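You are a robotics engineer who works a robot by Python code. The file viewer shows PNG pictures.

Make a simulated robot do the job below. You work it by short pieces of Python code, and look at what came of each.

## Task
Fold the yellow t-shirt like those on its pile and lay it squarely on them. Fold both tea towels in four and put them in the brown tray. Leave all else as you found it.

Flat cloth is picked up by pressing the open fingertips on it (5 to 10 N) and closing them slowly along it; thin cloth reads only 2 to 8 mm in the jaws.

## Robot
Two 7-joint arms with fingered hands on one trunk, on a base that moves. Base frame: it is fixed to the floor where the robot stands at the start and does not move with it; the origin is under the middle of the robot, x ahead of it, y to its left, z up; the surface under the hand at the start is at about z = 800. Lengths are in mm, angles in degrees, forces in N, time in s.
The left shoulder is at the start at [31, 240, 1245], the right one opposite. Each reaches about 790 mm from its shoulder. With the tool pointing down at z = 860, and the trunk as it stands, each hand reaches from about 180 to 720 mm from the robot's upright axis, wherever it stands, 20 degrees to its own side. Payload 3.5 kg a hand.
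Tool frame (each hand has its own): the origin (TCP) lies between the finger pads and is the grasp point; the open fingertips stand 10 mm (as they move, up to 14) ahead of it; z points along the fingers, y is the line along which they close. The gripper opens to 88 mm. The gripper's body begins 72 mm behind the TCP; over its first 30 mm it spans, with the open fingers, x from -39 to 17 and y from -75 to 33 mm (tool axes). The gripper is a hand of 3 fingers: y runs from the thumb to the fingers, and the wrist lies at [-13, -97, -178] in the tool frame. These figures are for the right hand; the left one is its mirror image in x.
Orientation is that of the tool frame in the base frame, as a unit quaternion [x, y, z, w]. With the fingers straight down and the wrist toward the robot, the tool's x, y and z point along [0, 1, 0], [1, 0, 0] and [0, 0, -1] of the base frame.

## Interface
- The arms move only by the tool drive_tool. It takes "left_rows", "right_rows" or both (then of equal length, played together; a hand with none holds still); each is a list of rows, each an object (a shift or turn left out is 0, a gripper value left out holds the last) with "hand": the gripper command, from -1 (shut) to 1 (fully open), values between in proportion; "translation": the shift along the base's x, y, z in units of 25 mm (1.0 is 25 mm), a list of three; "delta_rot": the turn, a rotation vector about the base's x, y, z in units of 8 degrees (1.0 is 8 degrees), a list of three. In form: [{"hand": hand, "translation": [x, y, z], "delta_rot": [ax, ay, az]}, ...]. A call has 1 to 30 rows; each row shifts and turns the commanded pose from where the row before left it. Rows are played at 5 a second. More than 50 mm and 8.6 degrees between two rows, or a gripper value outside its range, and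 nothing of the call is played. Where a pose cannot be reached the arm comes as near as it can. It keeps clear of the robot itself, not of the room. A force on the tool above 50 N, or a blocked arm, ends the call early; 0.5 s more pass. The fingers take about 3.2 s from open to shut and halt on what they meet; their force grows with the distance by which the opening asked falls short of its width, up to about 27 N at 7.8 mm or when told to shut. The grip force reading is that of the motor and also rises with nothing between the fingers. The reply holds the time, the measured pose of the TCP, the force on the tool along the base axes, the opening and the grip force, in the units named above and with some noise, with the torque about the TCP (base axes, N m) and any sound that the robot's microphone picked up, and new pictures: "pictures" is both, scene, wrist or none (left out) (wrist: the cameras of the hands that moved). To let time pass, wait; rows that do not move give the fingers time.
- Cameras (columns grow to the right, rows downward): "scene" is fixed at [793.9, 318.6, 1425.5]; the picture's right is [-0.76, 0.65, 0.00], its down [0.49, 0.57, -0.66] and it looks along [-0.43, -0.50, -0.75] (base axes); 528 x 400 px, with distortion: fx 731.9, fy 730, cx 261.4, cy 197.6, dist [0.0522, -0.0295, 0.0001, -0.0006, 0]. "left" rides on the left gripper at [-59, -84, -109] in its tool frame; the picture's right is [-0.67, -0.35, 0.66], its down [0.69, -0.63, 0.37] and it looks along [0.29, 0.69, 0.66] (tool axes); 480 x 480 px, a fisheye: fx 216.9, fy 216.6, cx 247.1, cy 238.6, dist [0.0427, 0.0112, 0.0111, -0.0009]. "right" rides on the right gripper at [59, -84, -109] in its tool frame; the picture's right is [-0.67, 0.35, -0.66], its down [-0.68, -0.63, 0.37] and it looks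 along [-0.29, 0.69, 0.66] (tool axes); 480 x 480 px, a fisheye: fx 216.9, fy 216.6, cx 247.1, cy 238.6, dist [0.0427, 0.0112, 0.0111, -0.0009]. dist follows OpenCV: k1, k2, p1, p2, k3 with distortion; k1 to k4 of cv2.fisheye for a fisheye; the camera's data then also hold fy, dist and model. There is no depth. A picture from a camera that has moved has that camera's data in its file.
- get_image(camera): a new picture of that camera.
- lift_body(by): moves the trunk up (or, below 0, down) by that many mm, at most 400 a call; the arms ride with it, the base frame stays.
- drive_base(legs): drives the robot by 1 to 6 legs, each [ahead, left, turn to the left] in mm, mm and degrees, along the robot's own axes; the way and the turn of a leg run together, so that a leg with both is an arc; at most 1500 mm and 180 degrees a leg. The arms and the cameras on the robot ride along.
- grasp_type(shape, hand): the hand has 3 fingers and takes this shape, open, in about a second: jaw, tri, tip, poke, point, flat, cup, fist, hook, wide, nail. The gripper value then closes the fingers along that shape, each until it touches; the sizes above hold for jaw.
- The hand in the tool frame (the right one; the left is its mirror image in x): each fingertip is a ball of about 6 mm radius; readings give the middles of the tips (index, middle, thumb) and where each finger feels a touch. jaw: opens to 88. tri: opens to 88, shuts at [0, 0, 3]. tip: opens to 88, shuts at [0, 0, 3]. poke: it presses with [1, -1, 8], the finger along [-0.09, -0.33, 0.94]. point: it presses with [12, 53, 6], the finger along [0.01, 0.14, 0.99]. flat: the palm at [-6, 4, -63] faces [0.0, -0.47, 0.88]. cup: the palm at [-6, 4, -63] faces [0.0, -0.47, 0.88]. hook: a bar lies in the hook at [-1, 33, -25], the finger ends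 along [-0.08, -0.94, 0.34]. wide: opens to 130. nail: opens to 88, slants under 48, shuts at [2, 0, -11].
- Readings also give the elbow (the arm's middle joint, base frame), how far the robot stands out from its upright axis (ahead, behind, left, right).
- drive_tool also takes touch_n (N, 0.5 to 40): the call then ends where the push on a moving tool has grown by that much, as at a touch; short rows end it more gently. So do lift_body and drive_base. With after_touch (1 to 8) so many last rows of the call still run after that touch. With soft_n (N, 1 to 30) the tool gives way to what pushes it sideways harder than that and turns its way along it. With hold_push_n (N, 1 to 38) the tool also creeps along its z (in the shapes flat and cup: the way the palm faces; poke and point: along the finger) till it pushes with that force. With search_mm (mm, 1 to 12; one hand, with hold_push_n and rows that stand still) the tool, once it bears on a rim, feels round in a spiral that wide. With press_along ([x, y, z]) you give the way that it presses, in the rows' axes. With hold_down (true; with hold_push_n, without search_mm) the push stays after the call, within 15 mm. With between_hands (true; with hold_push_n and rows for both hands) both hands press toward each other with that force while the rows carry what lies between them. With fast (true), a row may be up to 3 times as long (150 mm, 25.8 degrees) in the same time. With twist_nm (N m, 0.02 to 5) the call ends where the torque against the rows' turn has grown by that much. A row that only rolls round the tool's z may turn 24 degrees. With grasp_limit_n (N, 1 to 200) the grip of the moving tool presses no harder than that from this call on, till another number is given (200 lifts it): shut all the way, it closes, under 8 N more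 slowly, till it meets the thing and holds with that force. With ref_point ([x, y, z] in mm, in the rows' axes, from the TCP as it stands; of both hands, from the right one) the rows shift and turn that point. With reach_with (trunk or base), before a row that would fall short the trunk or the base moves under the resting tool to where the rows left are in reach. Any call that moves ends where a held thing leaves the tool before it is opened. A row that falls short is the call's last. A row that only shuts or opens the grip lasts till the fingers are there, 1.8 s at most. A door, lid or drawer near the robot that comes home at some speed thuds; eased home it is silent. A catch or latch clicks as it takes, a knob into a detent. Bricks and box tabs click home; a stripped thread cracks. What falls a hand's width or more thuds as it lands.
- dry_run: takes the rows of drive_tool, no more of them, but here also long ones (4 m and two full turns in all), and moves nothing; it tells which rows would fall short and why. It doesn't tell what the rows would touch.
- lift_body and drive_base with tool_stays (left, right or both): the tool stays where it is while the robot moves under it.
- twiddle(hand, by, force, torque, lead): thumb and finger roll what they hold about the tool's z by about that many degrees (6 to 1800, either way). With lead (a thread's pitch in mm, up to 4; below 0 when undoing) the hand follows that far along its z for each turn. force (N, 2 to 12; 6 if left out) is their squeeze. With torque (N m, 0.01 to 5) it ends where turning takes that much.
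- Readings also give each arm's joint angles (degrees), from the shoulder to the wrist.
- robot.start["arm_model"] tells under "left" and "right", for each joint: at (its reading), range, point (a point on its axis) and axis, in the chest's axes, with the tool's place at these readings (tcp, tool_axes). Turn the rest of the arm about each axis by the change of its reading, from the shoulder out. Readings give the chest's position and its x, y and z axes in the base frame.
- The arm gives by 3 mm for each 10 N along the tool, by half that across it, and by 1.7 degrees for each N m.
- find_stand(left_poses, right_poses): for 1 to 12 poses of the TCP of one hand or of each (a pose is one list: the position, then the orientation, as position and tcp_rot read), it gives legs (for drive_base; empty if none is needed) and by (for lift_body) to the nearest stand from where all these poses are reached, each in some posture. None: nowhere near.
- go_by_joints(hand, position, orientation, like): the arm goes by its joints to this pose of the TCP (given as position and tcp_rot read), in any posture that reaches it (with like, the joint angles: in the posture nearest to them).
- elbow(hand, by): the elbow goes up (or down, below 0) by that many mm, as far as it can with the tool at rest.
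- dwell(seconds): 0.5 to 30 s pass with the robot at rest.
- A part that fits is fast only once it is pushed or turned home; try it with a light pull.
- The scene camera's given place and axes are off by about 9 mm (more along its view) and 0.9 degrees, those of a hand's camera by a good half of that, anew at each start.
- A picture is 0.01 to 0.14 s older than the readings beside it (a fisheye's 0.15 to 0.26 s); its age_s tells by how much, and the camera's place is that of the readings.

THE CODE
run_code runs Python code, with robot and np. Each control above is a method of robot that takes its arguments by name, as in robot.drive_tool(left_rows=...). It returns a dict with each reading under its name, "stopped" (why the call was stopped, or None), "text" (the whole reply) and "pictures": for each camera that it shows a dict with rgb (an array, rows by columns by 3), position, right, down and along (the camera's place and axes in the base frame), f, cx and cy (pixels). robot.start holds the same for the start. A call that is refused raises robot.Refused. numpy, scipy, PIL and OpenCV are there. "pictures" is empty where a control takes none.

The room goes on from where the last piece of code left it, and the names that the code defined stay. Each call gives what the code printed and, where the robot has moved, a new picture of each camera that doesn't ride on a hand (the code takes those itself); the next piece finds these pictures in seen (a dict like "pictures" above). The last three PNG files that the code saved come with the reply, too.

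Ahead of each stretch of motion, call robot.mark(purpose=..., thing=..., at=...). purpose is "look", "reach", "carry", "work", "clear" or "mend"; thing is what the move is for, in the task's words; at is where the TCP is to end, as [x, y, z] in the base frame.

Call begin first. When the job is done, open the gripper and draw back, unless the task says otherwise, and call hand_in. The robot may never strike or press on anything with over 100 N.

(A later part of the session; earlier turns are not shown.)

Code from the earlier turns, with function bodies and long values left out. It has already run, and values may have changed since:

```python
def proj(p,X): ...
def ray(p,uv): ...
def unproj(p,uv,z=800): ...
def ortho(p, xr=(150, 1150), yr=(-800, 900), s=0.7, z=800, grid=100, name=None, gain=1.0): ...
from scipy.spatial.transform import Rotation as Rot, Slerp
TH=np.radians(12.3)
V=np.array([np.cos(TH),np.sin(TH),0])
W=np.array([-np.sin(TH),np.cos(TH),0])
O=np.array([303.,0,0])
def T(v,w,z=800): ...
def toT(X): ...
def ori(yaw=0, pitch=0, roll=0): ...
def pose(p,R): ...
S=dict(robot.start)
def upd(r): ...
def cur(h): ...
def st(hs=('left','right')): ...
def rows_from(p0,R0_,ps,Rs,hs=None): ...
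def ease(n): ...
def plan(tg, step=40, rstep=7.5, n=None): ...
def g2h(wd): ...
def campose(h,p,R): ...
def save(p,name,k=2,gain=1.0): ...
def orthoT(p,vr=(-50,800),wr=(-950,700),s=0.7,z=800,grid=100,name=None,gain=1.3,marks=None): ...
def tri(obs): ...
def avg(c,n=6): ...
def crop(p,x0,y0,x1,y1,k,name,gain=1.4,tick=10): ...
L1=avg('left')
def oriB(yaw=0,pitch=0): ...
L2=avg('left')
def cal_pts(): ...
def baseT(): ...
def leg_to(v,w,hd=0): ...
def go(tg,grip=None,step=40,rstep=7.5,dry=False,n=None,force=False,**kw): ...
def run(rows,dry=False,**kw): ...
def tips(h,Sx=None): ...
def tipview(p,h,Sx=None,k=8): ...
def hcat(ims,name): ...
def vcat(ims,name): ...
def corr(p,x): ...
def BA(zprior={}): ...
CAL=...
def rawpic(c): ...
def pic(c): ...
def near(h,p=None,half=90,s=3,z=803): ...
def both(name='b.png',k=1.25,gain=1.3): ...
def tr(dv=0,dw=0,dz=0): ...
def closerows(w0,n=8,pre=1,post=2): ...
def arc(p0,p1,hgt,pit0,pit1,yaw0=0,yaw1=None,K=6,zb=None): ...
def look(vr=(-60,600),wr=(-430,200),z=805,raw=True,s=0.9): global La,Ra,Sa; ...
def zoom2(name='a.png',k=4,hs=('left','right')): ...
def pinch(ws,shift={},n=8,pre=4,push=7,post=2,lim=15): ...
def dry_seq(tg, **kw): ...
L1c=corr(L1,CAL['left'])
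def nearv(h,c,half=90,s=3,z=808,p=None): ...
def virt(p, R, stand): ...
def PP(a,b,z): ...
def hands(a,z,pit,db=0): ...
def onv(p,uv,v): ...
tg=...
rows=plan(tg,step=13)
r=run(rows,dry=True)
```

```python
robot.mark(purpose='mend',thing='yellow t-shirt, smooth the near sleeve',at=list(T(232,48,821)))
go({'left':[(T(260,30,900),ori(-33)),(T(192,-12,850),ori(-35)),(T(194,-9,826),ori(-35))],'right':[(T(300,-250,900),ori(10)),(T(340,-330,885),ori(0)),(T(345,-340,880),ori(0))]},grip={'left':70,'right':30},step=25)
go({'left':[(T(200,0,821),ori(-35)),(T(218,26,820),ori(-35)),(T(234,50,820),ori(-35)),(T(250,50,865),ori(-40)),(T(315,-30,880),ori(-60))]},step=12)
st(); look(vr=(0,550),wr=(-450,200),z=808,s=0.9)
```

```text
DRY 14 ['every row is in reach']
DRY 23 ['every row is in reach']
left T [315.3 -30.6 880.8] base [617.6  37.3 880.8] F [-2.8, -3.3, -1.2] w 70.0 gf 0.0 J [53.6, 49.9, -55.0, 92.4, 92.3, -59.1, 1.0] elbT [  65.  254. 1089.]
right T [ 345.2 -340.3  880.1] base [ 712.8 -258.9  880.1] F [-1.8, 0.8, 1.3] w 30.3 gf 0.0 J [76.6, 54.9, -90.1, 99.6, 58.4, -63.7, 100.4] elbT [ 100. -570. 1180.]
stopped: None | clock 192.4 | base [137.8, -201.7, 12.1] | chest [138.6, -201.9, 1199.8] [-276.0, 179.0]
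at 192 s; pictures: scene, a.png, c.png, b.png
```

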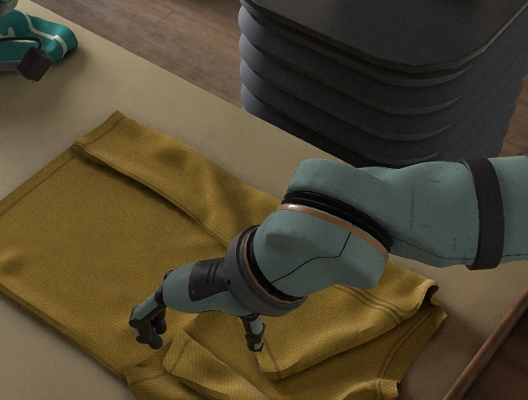

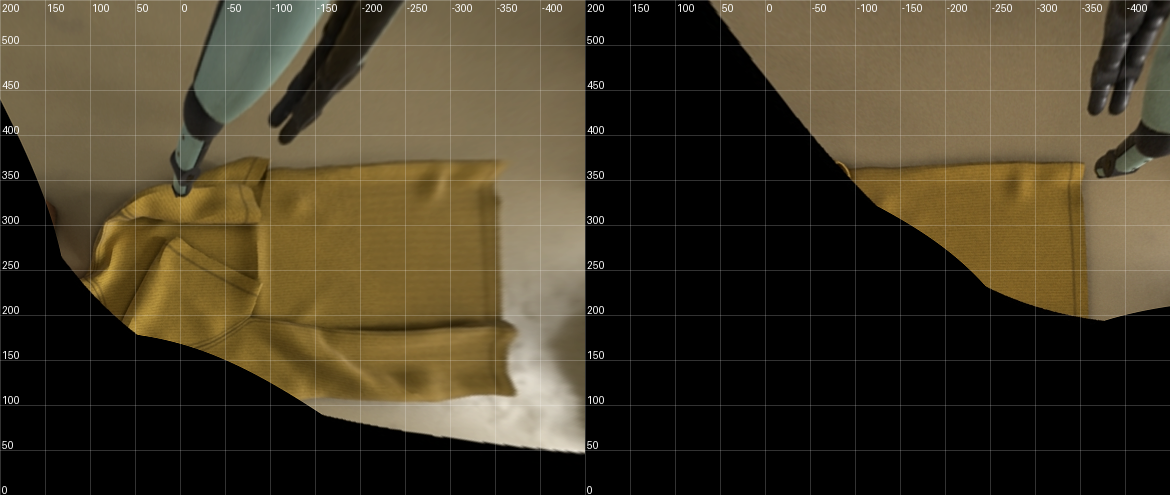

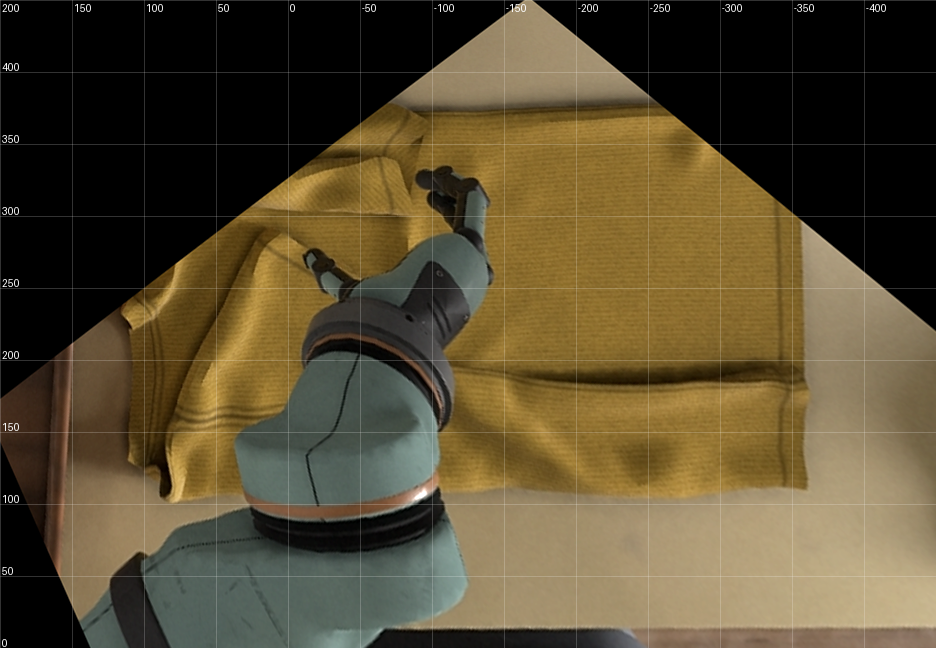

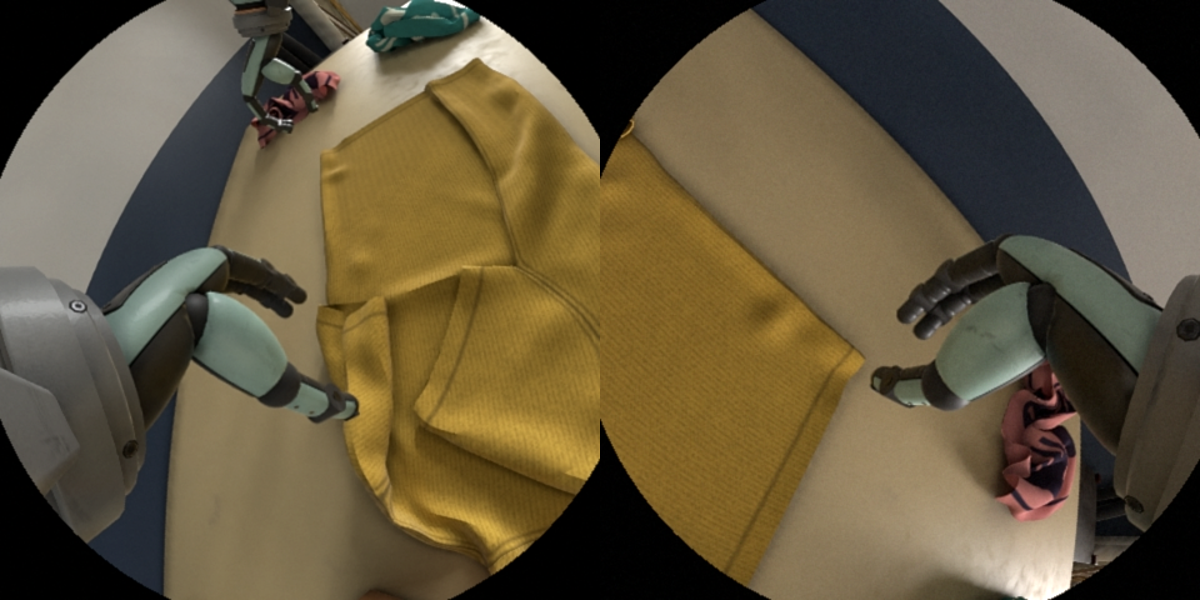

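```python
La=avg('left',8);Sa=avg('scene',8)
crop(La,235,215,425,465,4,'a.png',1.5,tick=20)
crop(Sa,110,300,300,400,6,'b.png',1.8,tick=20)
orthoT(La,vr=(200,420),wr=(-130,140),s=4,z=812,grid=20,name='c.png',gain=1.4)
```

```text
at 192 s; pictures: a.png, b.png, c.png
```

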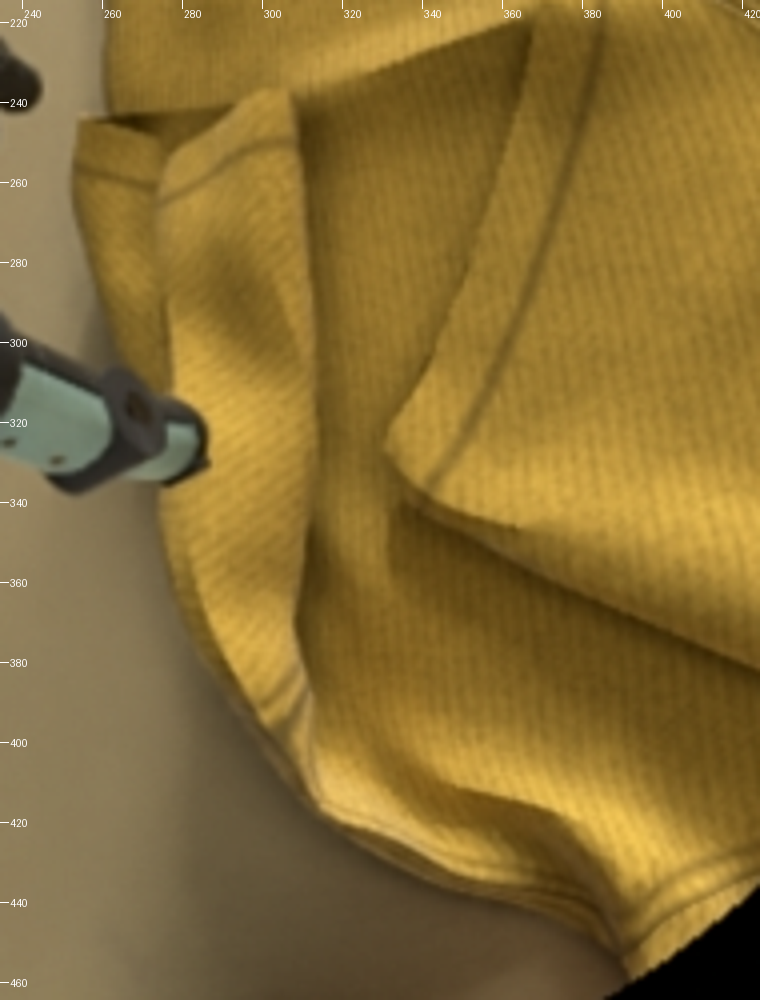

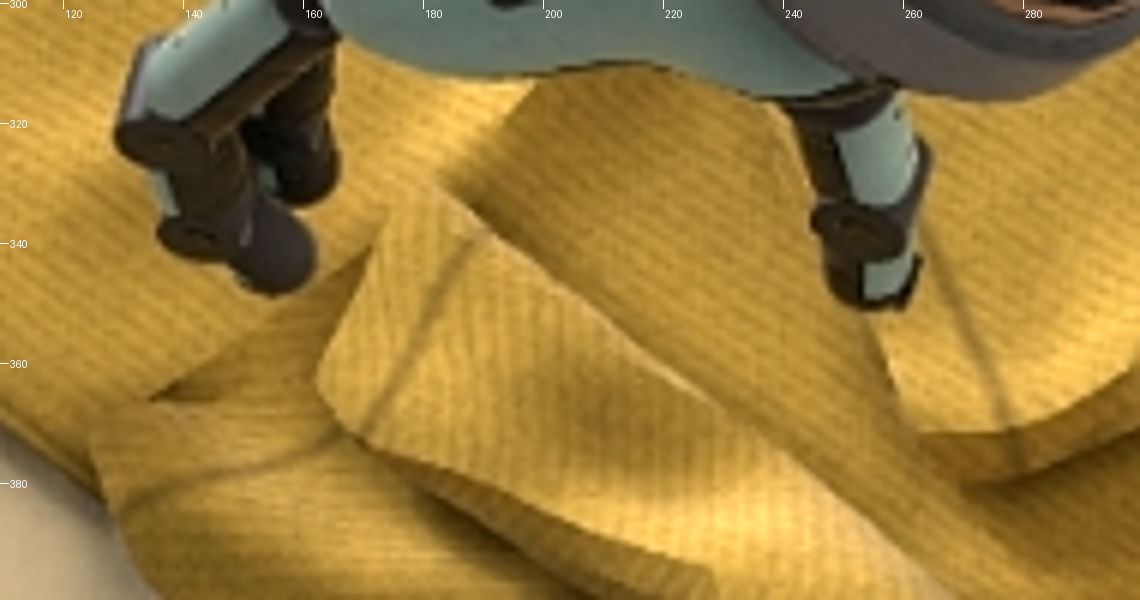

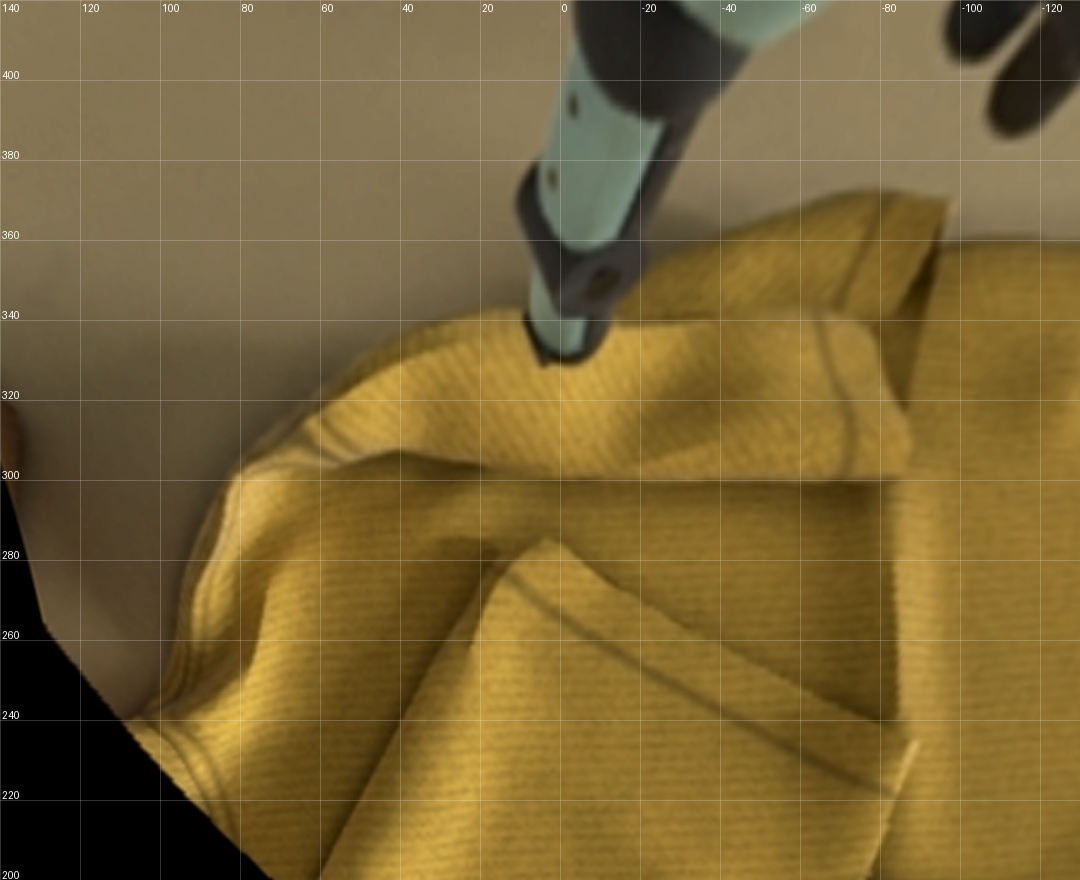

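```python
robot.mark(purpose='mend',thing='yellow t-shirt, far sleeve tip and hem corner',at=list(T(322,-60,813)))
go({'left':[(T(322,-58,860),ori(-20)),(T(323,-60,838),ori(-5))],'right':[(T(346,-338,858),ori(0)),(T(346,-337,832),ori(0))]},grip={'left':26,'right':30},n=10)
hcat([nearv('left',(320,-50),z=812,half=70,s=4),nearv('right',(346,-330),z=804,half=70,s=4)],'a.png')
```

```text
DRY 10 ['every row is in reach']
at 196 s; pictures: scene, a.png
```

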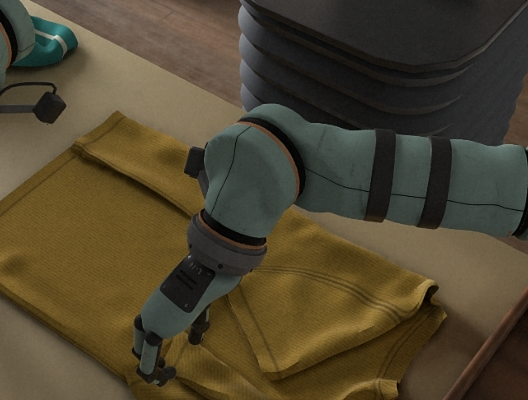

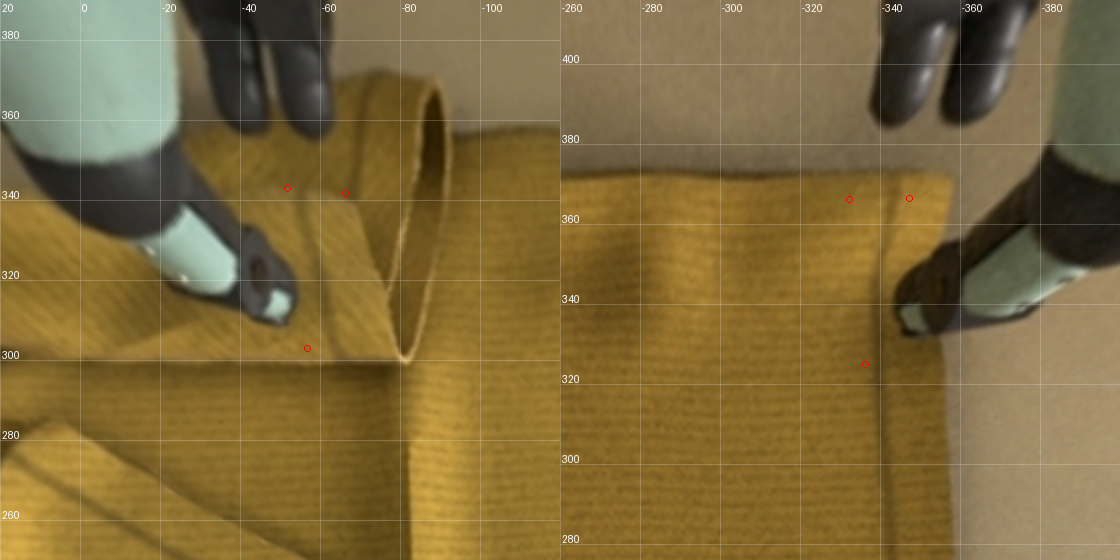

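```python
go({'left':[(T(324,-56,817),ori(-5))],'right':[(T(348,-339,814),ori(0))]},step=8)
r=pinch({'left':26,'right':30},{'left':0,'right':-6},push=6,n=8)
robot.mark(purpose='work',thing='yellow t-shirt, fold far side in',at=list(T(150,0,832)))
go({'left':[(T(318,-45,860),ori(-12)),(T(295,-15,925),ori(-25,4))],'right':[(T(338,-341,824),ori(0,4)),(T(322,-344,838),ori(0,8))]},step=16); st(); look(vr=(0,550),wr=(-450,200),z=808,s=0.9)
```

```text
DRY 3 ['every row is in reach']
left T [323.8 -55.5 812.8] base [631.2  14.8 812.8] F [-0.6, -2.7, 5.8] w 5.0 gf 14.8 J [45.9, 34.2, -55.8, 92.6, 43.6, -79.6, 82.7] elbT [  56.  196. 1018.]
right T [ 341.7 -338.9  809.3] base [ 709.  -258.3  809.3] F [1.5, 1.7, 5.8] w 5.5 gf 14.6 J [69.3, 48.5, -91.5, 91.4, 47.7, -58.7, 102.8] elbT [ 100. -554. 1133.]
stopped: None | clock 202.4 | base [137.8, -201.7, 12.1] | chest [136.7, -202.6, 1200.4] [-276.0, 179.0]
left [[-6.4, 6.3, 2.7], [10.8, 5.8, 2.1], [-0.6, -6.6, 1.1]]
right [[5.2, 7.5, 2.5], [-9.0, 6.6, 1.8], [0.1, -4.5, 2.1]]
DRY 8 ['every row is in reach']
left T [295.1 -15.1 921.8] base [594.5  48.1 921.8] F [-2.5, -2.0, -2.2] w 3.9 gf 14.8 J [47.3, 54.2, -49.3, 113.8, 61.7, -73.8, 62.2] elbT [  38.  278. 1084.]
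right T [ 322.6 -343.8  835.2] base [ 691.4 -267.2  835.2] F [-0.6, 0.1, -0.6] w 5.5 gf 15.0 J [65.7, 54.0, -88.4, 103.7, 36.9, -67.1, 113.0] elbT [  81. -582. 1133.]
stopped: None | clock 204.5 | base [137.8, -201.7, 12.1] | chest [138.2, -202.1, 1200.3] [-276.0, 179.0]
at 205 s; pictures: scene, a.png, c.png, b.png
```

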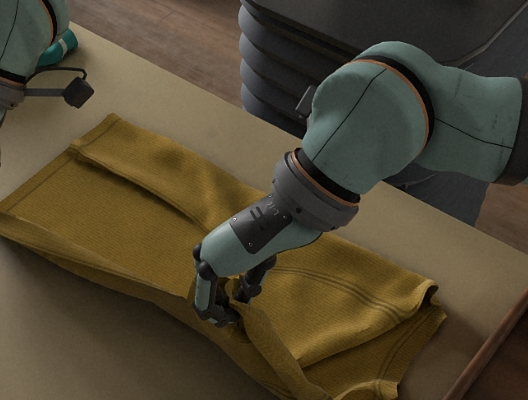

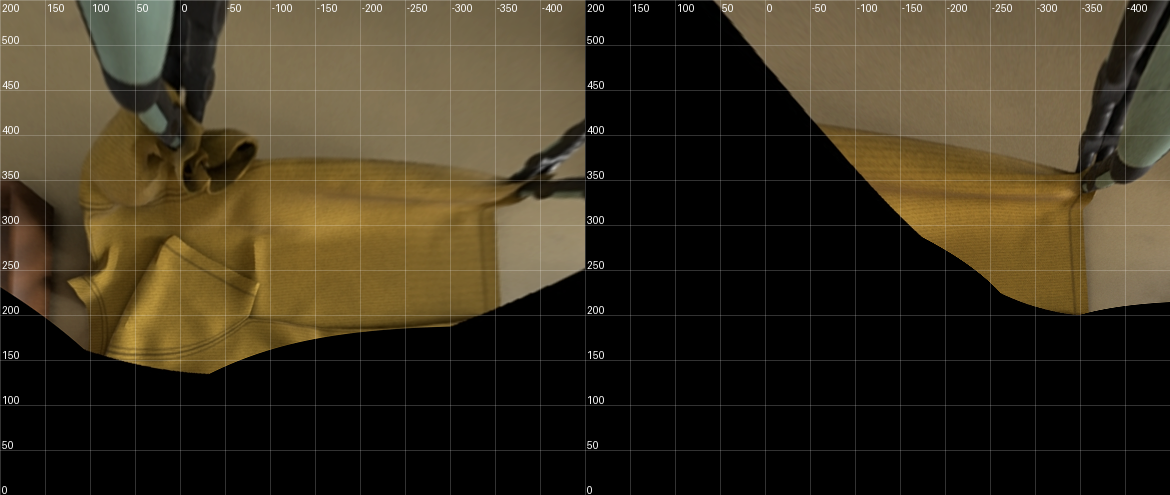

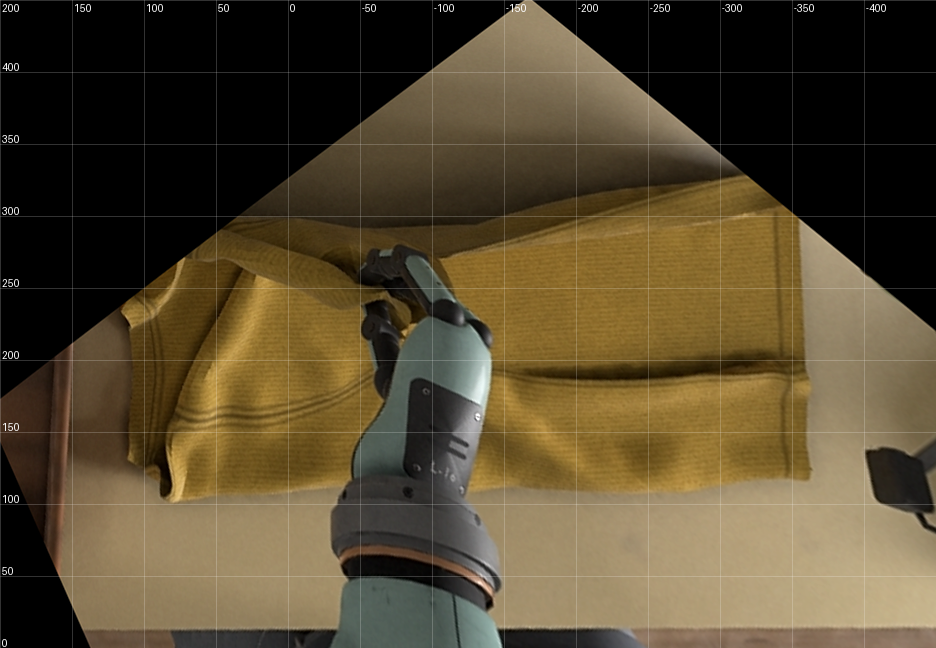

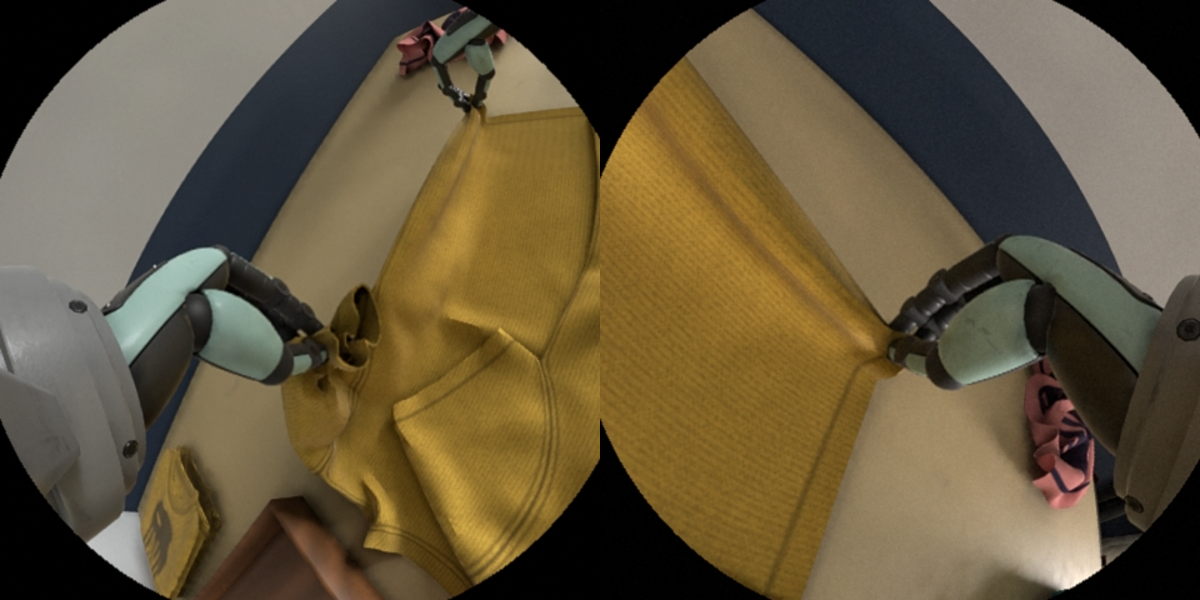

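```python
go({'left':[(T(245,-2,915),ori(-35,8)),(T(195,4,872),ori(-42,12)),(T(168,5,836),ori(-45,15))],'right':[(T(300,-346,838),ori(0,14)),(T(280,-346,833),ori(0,20)),(T(268,-346,826),ori(0,24))]},step=16); st(); look(vr=(0,450),wr=(-450,200),z=808,s=0.9)
```

```text
DRY 11 ['every row is in reach']
left T [167.7   5.  836.4] base [465.8  40.6 836.4] F [-1.6, -2.8, 0.2] w 0.0 gf 14.8 J [16.8, 64.6, -47.8, 125.3, 36.4, -33.6, 35.3] elbT [ -91.  336. 1057.]
right T [ 267.4 -345.4  826.1] base [ 637.8 -280.5  826.1] F [0.8, 1.6, 0.9] w 5.5 gf 15.3 J [51.2, 55.3, -87.6, 115.4, 9.0, -83.4, 131.0] elbT [  37. -604. 1083.]
stopped: None | clock 207.3 | base [137.8, -201.7, 12.1] | chest [137.1, -202.0, 1199.9] [-276.0, 179.0]
at 208 s; pictures: scene, a.png, c.png, b.png
```

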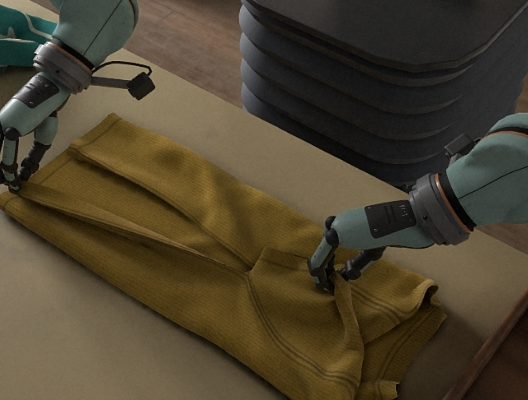

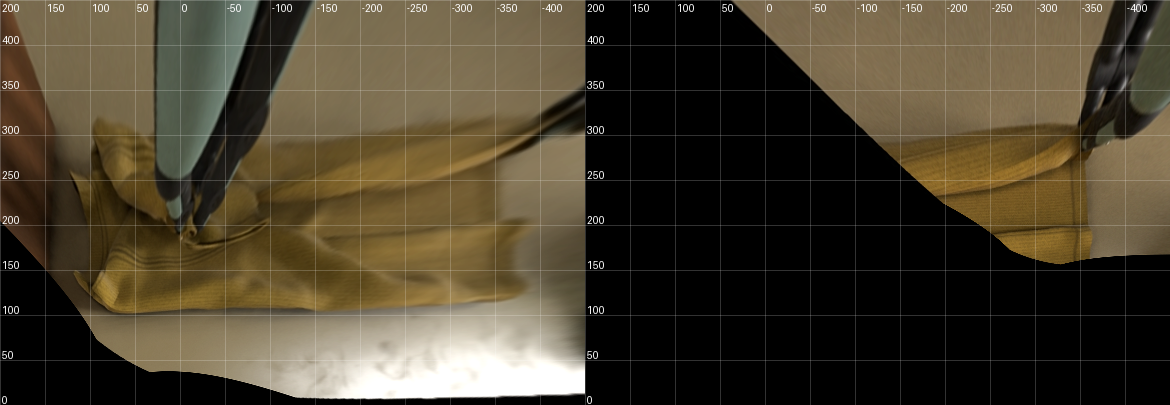

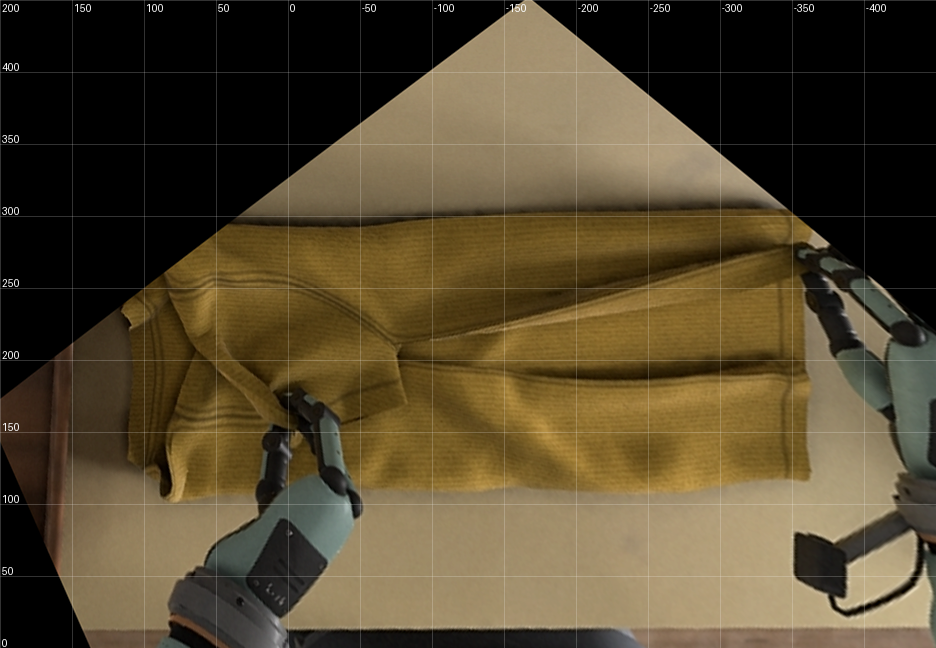

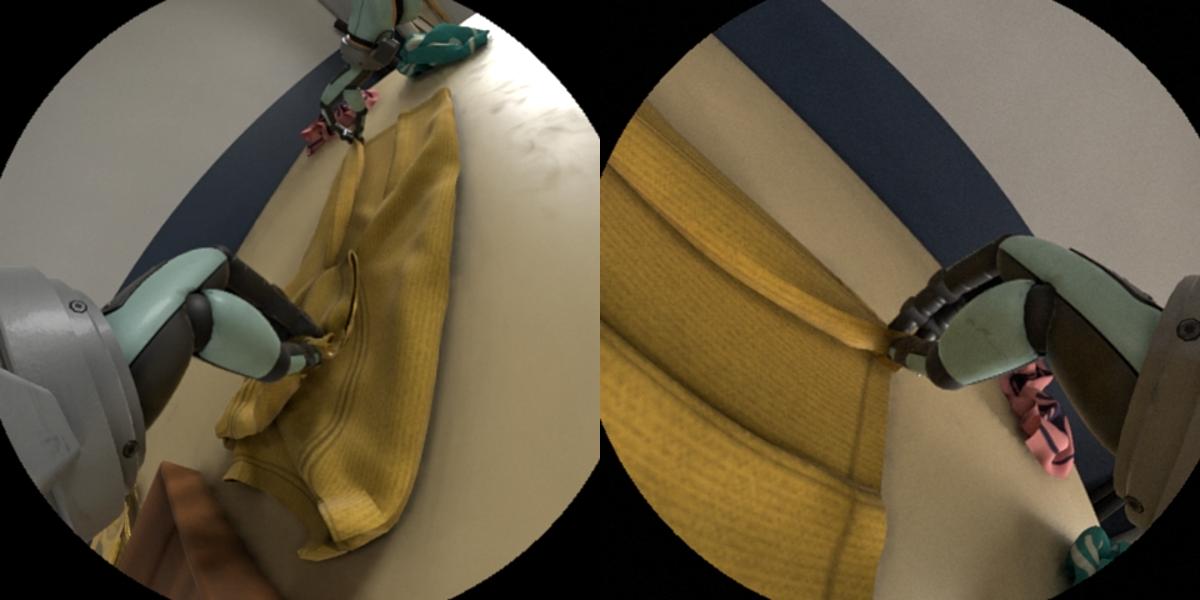

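```python
robot.mark(purpose='work',thing='yellow t-shirt, let go and smooth the far flap',at=list(T(135,45,880)))
tg={'left':[(T(168,6,833),ori(-45,3)),(T(162,12,830),ori(-45,-10)),(T(146,28,829),ori(-45,-16)),(T(128,46,829),ori(-45,-16)),(T(135,50,880),ori(-55,-5))],
    'right':[(T(271,-345,825),ori(0,10)),(T(267,-345,823),ori(0,-8)),(T(246,-345,822),ori(0,-16)),(T(218,-345,823),ori(0,-16)),(T(205,-345,880),ori(10,-5))]}
rows=plan(tg,step=11)
for h in rows: rows[h].insert(0,{'hand':g2h(26)})
r=run(rows,dry=True)
if 'every row' in r['text']: run(rows); st(); look(vr=(0,450),wr=(-450,200),z=808,s=0.9)
```

```text
DRY 18 ['every row is in reach']
left T [135.   50.2 879.9] base [424.2  77.8 879.9] F [0.2, -2.1, -3.1] w 26.4 gf 0.1 J [35.1, 78.9, -55.5, 132.8, 73.0, -52.2, 24.8] elbT [ -51.  356. 1147.]
right T [ 204.9 -345.7  879.7] base [ 576.8 -294.1  879.7] F [-1.4, 0.7, -0.5] w 25.9 gf 0.0 J [70.9, 67.4, -91.2, 128.1, 53.2, -71.0, 105.6] elbT [  52. -623. 1187.]
stopped: None | clock 212.3 | base [137.8, -201.7, 12.1] | chest [137.2, -202.1, 1200.0] [-276.0, 179.0]
at 212 s; pictures: scene, a.png, c.png, b.png
```

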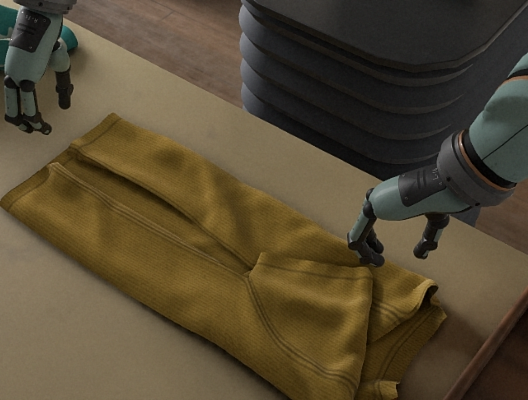

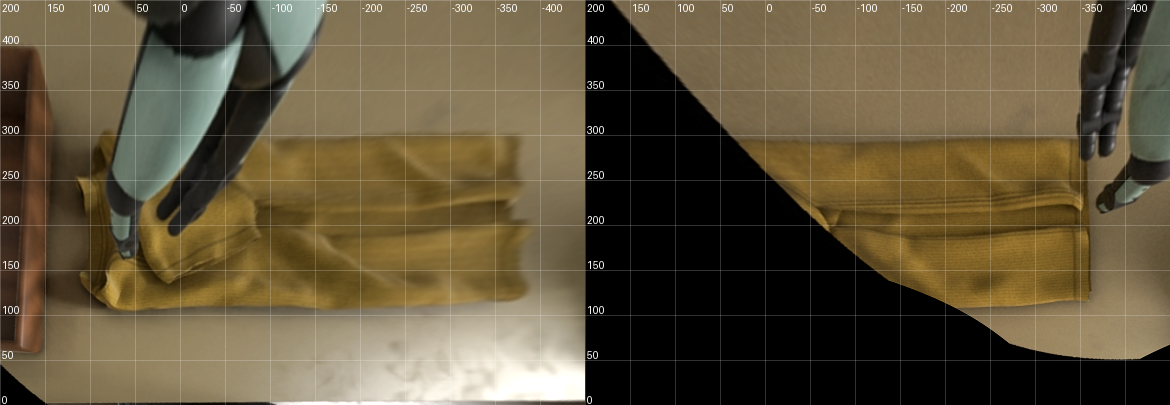

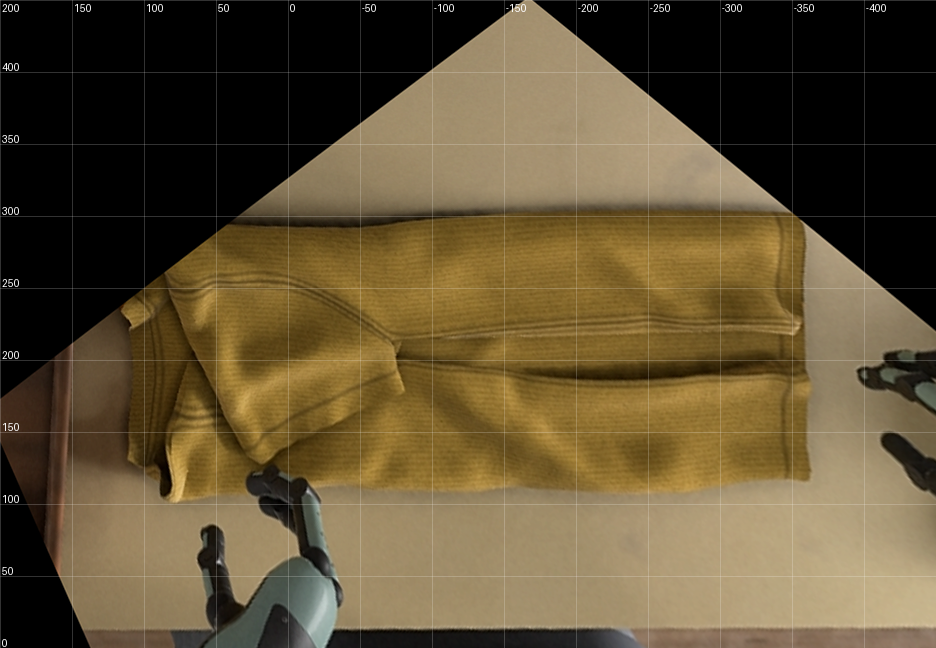

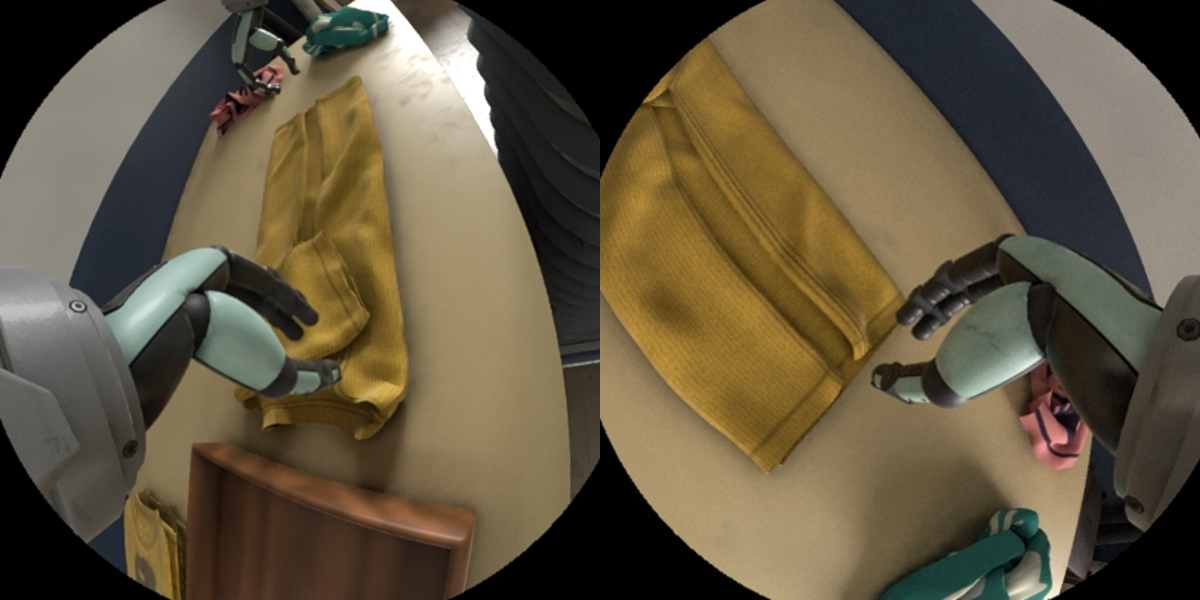

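```python
def vcam(h,p,R): return corr(campose(h,p,R),CAL[h])
c1=vcam('right',T(178.3,-149.1,965.6),ori(82,12));c2=vcam('right',T(176.2,-296.9,849.9),ori(82,22));c3=vcam('right',T(104.2,-111.7,967.9),ori(83))
def onw(p,uv,w):
    d=ray(p,uv);t=(w-(p['position']-O)@W)/(d@W);return toT(p['position']+d*t[:,None])
print('plate',tri([(c1,(211,40)),(c2,(212,53)),(c3,(252,22))]))
print('lever tip',tri([(c1,(185,14)),(c2,(194,33))]))
print(onw(c1,[(211,40),(185,14)],650),onw(c2,[(212,53),(194,33)],650))
# table's left end and back corner
print('table near-left corner',toT(unproj(corr(L2,CAL['left']),[(364/2,944/2)],800)))
print('table far-left corner',toT(unproj(L1c,[(486/2,397/2),(507/2,940/2)],800)))
print('wall corner',tri([(L1c,(370/2,323/2))]*1+[(corr(L1,CAL['left']),(370/2,323/2+.01))]) if 0 else '')
print(S['chest axes'],S['chest position'],toT(S['chest position']),baseT())
# waist platform outline in the scene picture
Sa=avg('scene',4)
for z in (760,800,840):
    print(z,np.round(toT(unproj(Sa,[(243,5),(262,30),(350,78),(395,85),(435,70),(475,30)],z))[:,:2]-np.array(baseT()[:2])))
save(Sa,'a.png',2,1.8)
```

```text
plate (array([-176.83742447,  661.32218128, 1010.45549732]), [7.5, 3.9, 5.3])
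lever tip (array([-302.05942904,  643.85231471, 1021.42955986]), [3.9, 3.9])
[[-166.37509349  650.         1014.46979493]
 [-308.64685189  650.         1023.16255646]] [[-177.67226253  650.         1010.46218067]
 [-300.86452207  650.         1019.9377452 ]]
table near-left corner [[ -5.93289253 627.31266021 800.        ]]
table far-left corner [[681.80442679 642.27603067 800.        ]
 [ 22.68135551 634.43354381 800.        ]]
wall corner 
[[0.9738, 0.2098, -0.088], [-0.2106, 0.9776, -0.0002], [0.086, 0.0187, 0.9961]] [137.2, -202.1, 1200.0] [-205.04759731 -162.14047255 1200.        ] (np.float64(-204.3761578083683), np.float64(-161.87747255096653), np.float64(-0.20000000000000107))
760 [[ -17. -259.]
 [  17. -196.]
 [  32.  -28.]
 [   7.   30.]
 [ -55.   59.]
 [-176.   61.]]
800 [[  30. -222.]
 [  62. -162.]
 [  76.   -5.]
 [  52.   50.]
 [  -7.   77.]
 [-120.   79.]]
840 [[  76. -184.]
 [ 106. -128.]
 [ 119.   19.]
 [  97.   71.]
 [  42.   96.]
 [ -64.   97.]]
at 212 s; pictures: a.png
```

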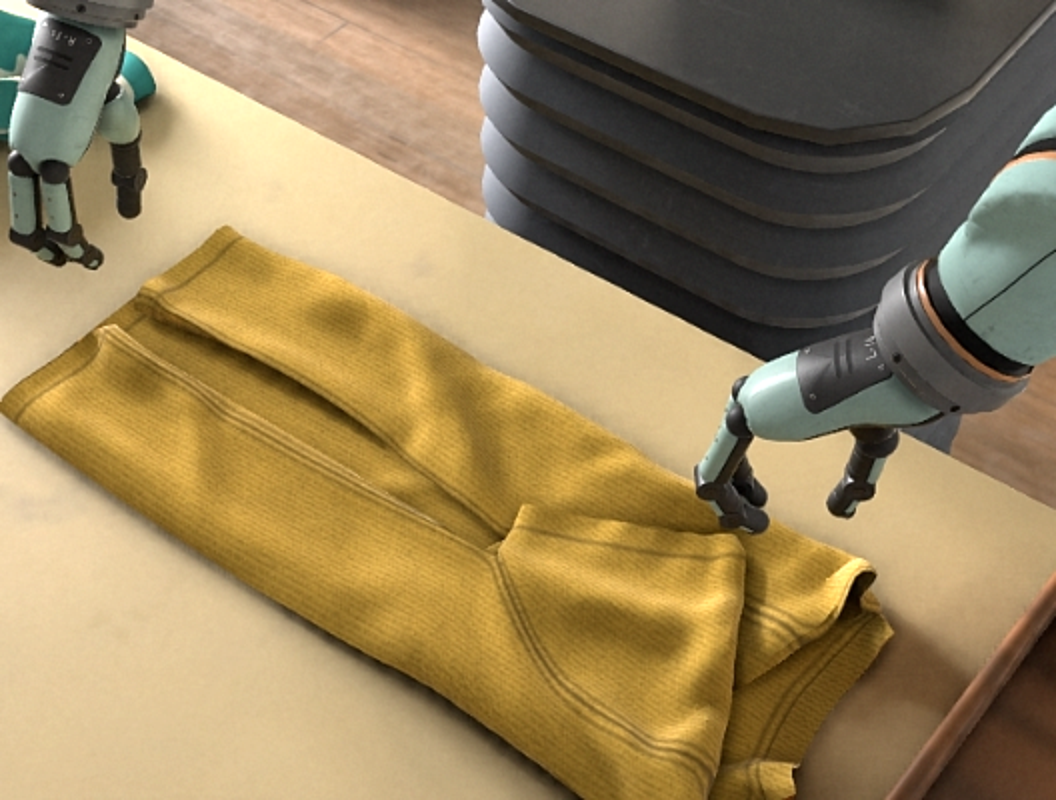

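```python
def chest_model(stand,down):
    tilt=np.interp(down,[0,45,145,260],[2.9,5.05,11.9,19.7]);t=np.radians(tilt)
    Rz=Rot.from_euler('z',stand[2]+np.degrees(TH),degrees=True)
    p=T(stand[0],stand[1],0)+Rz.apply([-25.5+296*np.sin(t),0,950-down+296*np.cos(t)])
    return p,Rz*Rot.from_euler('y',tilt,degrees=True)
def chest_now(): return np.array(S['chest position']),Rot.from_matrix(np.array(S['chest axes']).T)
def virt2(p,R,stand,down):
    pc,Rc=chest_now();pm,Rm=chest_model(stand,down);D=Rc*Rm.inv()
    return pc+D.apply(np.array(p)-pm),D*R
def armgeo(h,p,R,stand,down):
    pm,Rm=chest_model(stand,down);s=1 if h=='left' else -1
    sh=pm+Rm.apply([44,240*s,2]);wr=np.array(p)+R.apply([13*s,-97,-178]);d=np.linalg.norm(wr-sh)
    return np.round(toT(sh)),np.round(toT(wr)),round(d),round(np.sqrt(max(0,295**2-(d/2)**2)))
def test(L,Rr,stand,down,pre=None):
    tg={}
    for h,(p,R) in (('left',L),('right',Rr)):
        print(' ',h,armgeo(h,p,R,stand,down))
        s=1 if h=='left' else -1
        tg[h]=[virt2(p+np.array([0,0,0])+s*W*120-V*80,R,stand,down),virt2(p,R,stand,down)]
    dry_seq(tg)
print(chest_model(baseT(),45)[0],S['chest position'])
print('Y')
for yl,pl_,yr,pr_,stand,down in [(0,5,60,28,(-200,240,30),145),(-25,20,60,28,(-200,240,30),145),(-25,20,70,28,(-200,250,32),200),(-10,10,55,28,(-200,250,25),180)]:
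    print(yl,pl_,yr,pr_,stand,down); test((T(400,490,850),ori(yl,pl_)),(T(548,508,850),ori(yr,pr_)),stand,down)
print('X')
for yl,pl_,yr,pr_,stand,down in [(0,5,70,28,(-200,260,0),145),(-20,5,75,28,(-200,260,3),200)]:
    print(yl,pl_,yr,pr_,stand,down); test((T(548,505,850),ori(yl,pl_)),(T(400,495,850),ori(yr,pr_)),stand,down)
```

```text
[ 138.34307624 -201.58357454 1199.85100527] [137.2, -202.1, 1200.0]
Y
0 5 60 28 (-200, 240, 30) 145
  left (array([-252.,  487., 1088.]), array([ 288.,  503., 1019.]), 544, 114)
  right (array([ -12.,   72., 1088.]), array([475., 355., 962.]), 577, 62)
['every row is in reach']
-25 20 60 28 (-200, 240, 30) 145
  left (array([-252.,  487., 1088.]), array([268., 566., 984.]), 535, 124)
  right (array([ -12.,   72., 1088.]), array([475., 355., 962.]), 577, 62)
['every row is in reach']
-25 20 70 28 (-200, 250, 32) 200
  left (array([-245.,  505., 1025.]), array([268., 566., 984.]), 518, 141)
  right (array([  10.,   98., 1025.]), array([502., 345., 962.]), 555, 101)
['every row is in reach']
-10 10 55 28 (-200, 250, 25) 180
  left (array([-219.,  506., 1048.]), array([ 278.,  525., 1008.]), 499, 157)
  right (array([ -16.,   71., 1048.]), array([462., 362., 962.]), 566, 83)
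['every row is in reach']
X
0 5 70 28 (-200, 260, 0) 145
  left (array([-121.,  500., 1088.]), array([ 436.,  518., 1019.]), 561, 91)
  right (array([-121.,   20., 1088.]), array([354., 332., 962.]), 582, 48)
['every row is in reach']
-20 5 75 28 (-200, 260, 3) 200
  left (array([-116.,  505., 1025.]), array([ 447.,  556., 1019.]), 565, 85)
  right (array([ -90.,   25., 1025.]), array([369., 328., 962.]), 554, 102)
['every row is in reach']
at 212 s; pictures: scene
```

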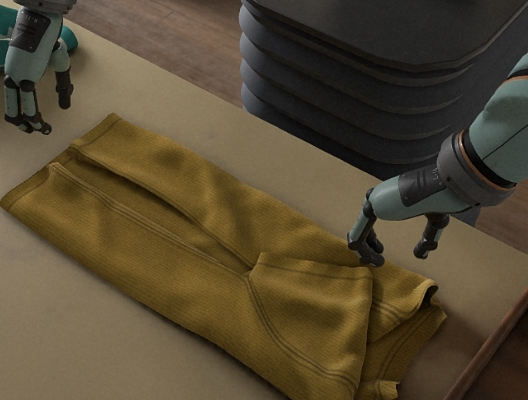

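```python
robot.mark(purpose='reach',thing='yellow t-shirt, both shoulder corners',at=list(T(278,58,842)))
go({'left':[(T(230,60,890),ori(-70)),(T(278,60,846),ori(-85))],'right':[(T(150,-130,890),ori(50)),(T(124,58,846),ori(84))]},grip={'left':36,'right':36}); st()
hcat([nearv('left',(260,60),z=810),nearv('right',(140,60),z=810)],'a.png'); both()
```

```text
DRY 11 ['every row is in reach']
left T [278.3  60.9 845.2] base [561.9 118.8 845.2] F [-0.8, -0.8, -1.1] w 35.4 gf 0.0 J [48.3, 57.5, -54.8, 84.5, 123.1, -67.8, -46.2] elbT [  34.  289. 1095.]
right T [124.2  59.6 846.2] base [411.6  84.7 846.2] F [-2.8, -1.3, -0.6] w 35.2 gf 0.1 J [87.9, 2.1, -97.5, 80.4, 74.1, -36.5, 35.6] elbT [ 132. -301. 1145.]
stopped: None | clock 215.0 | base [137.8, -201.7, 12.1] | chest [138.0, -200.4, 1199.7] [-276.0, 179.0]
at 215 s; pictures: scene, a.png, b.png
```

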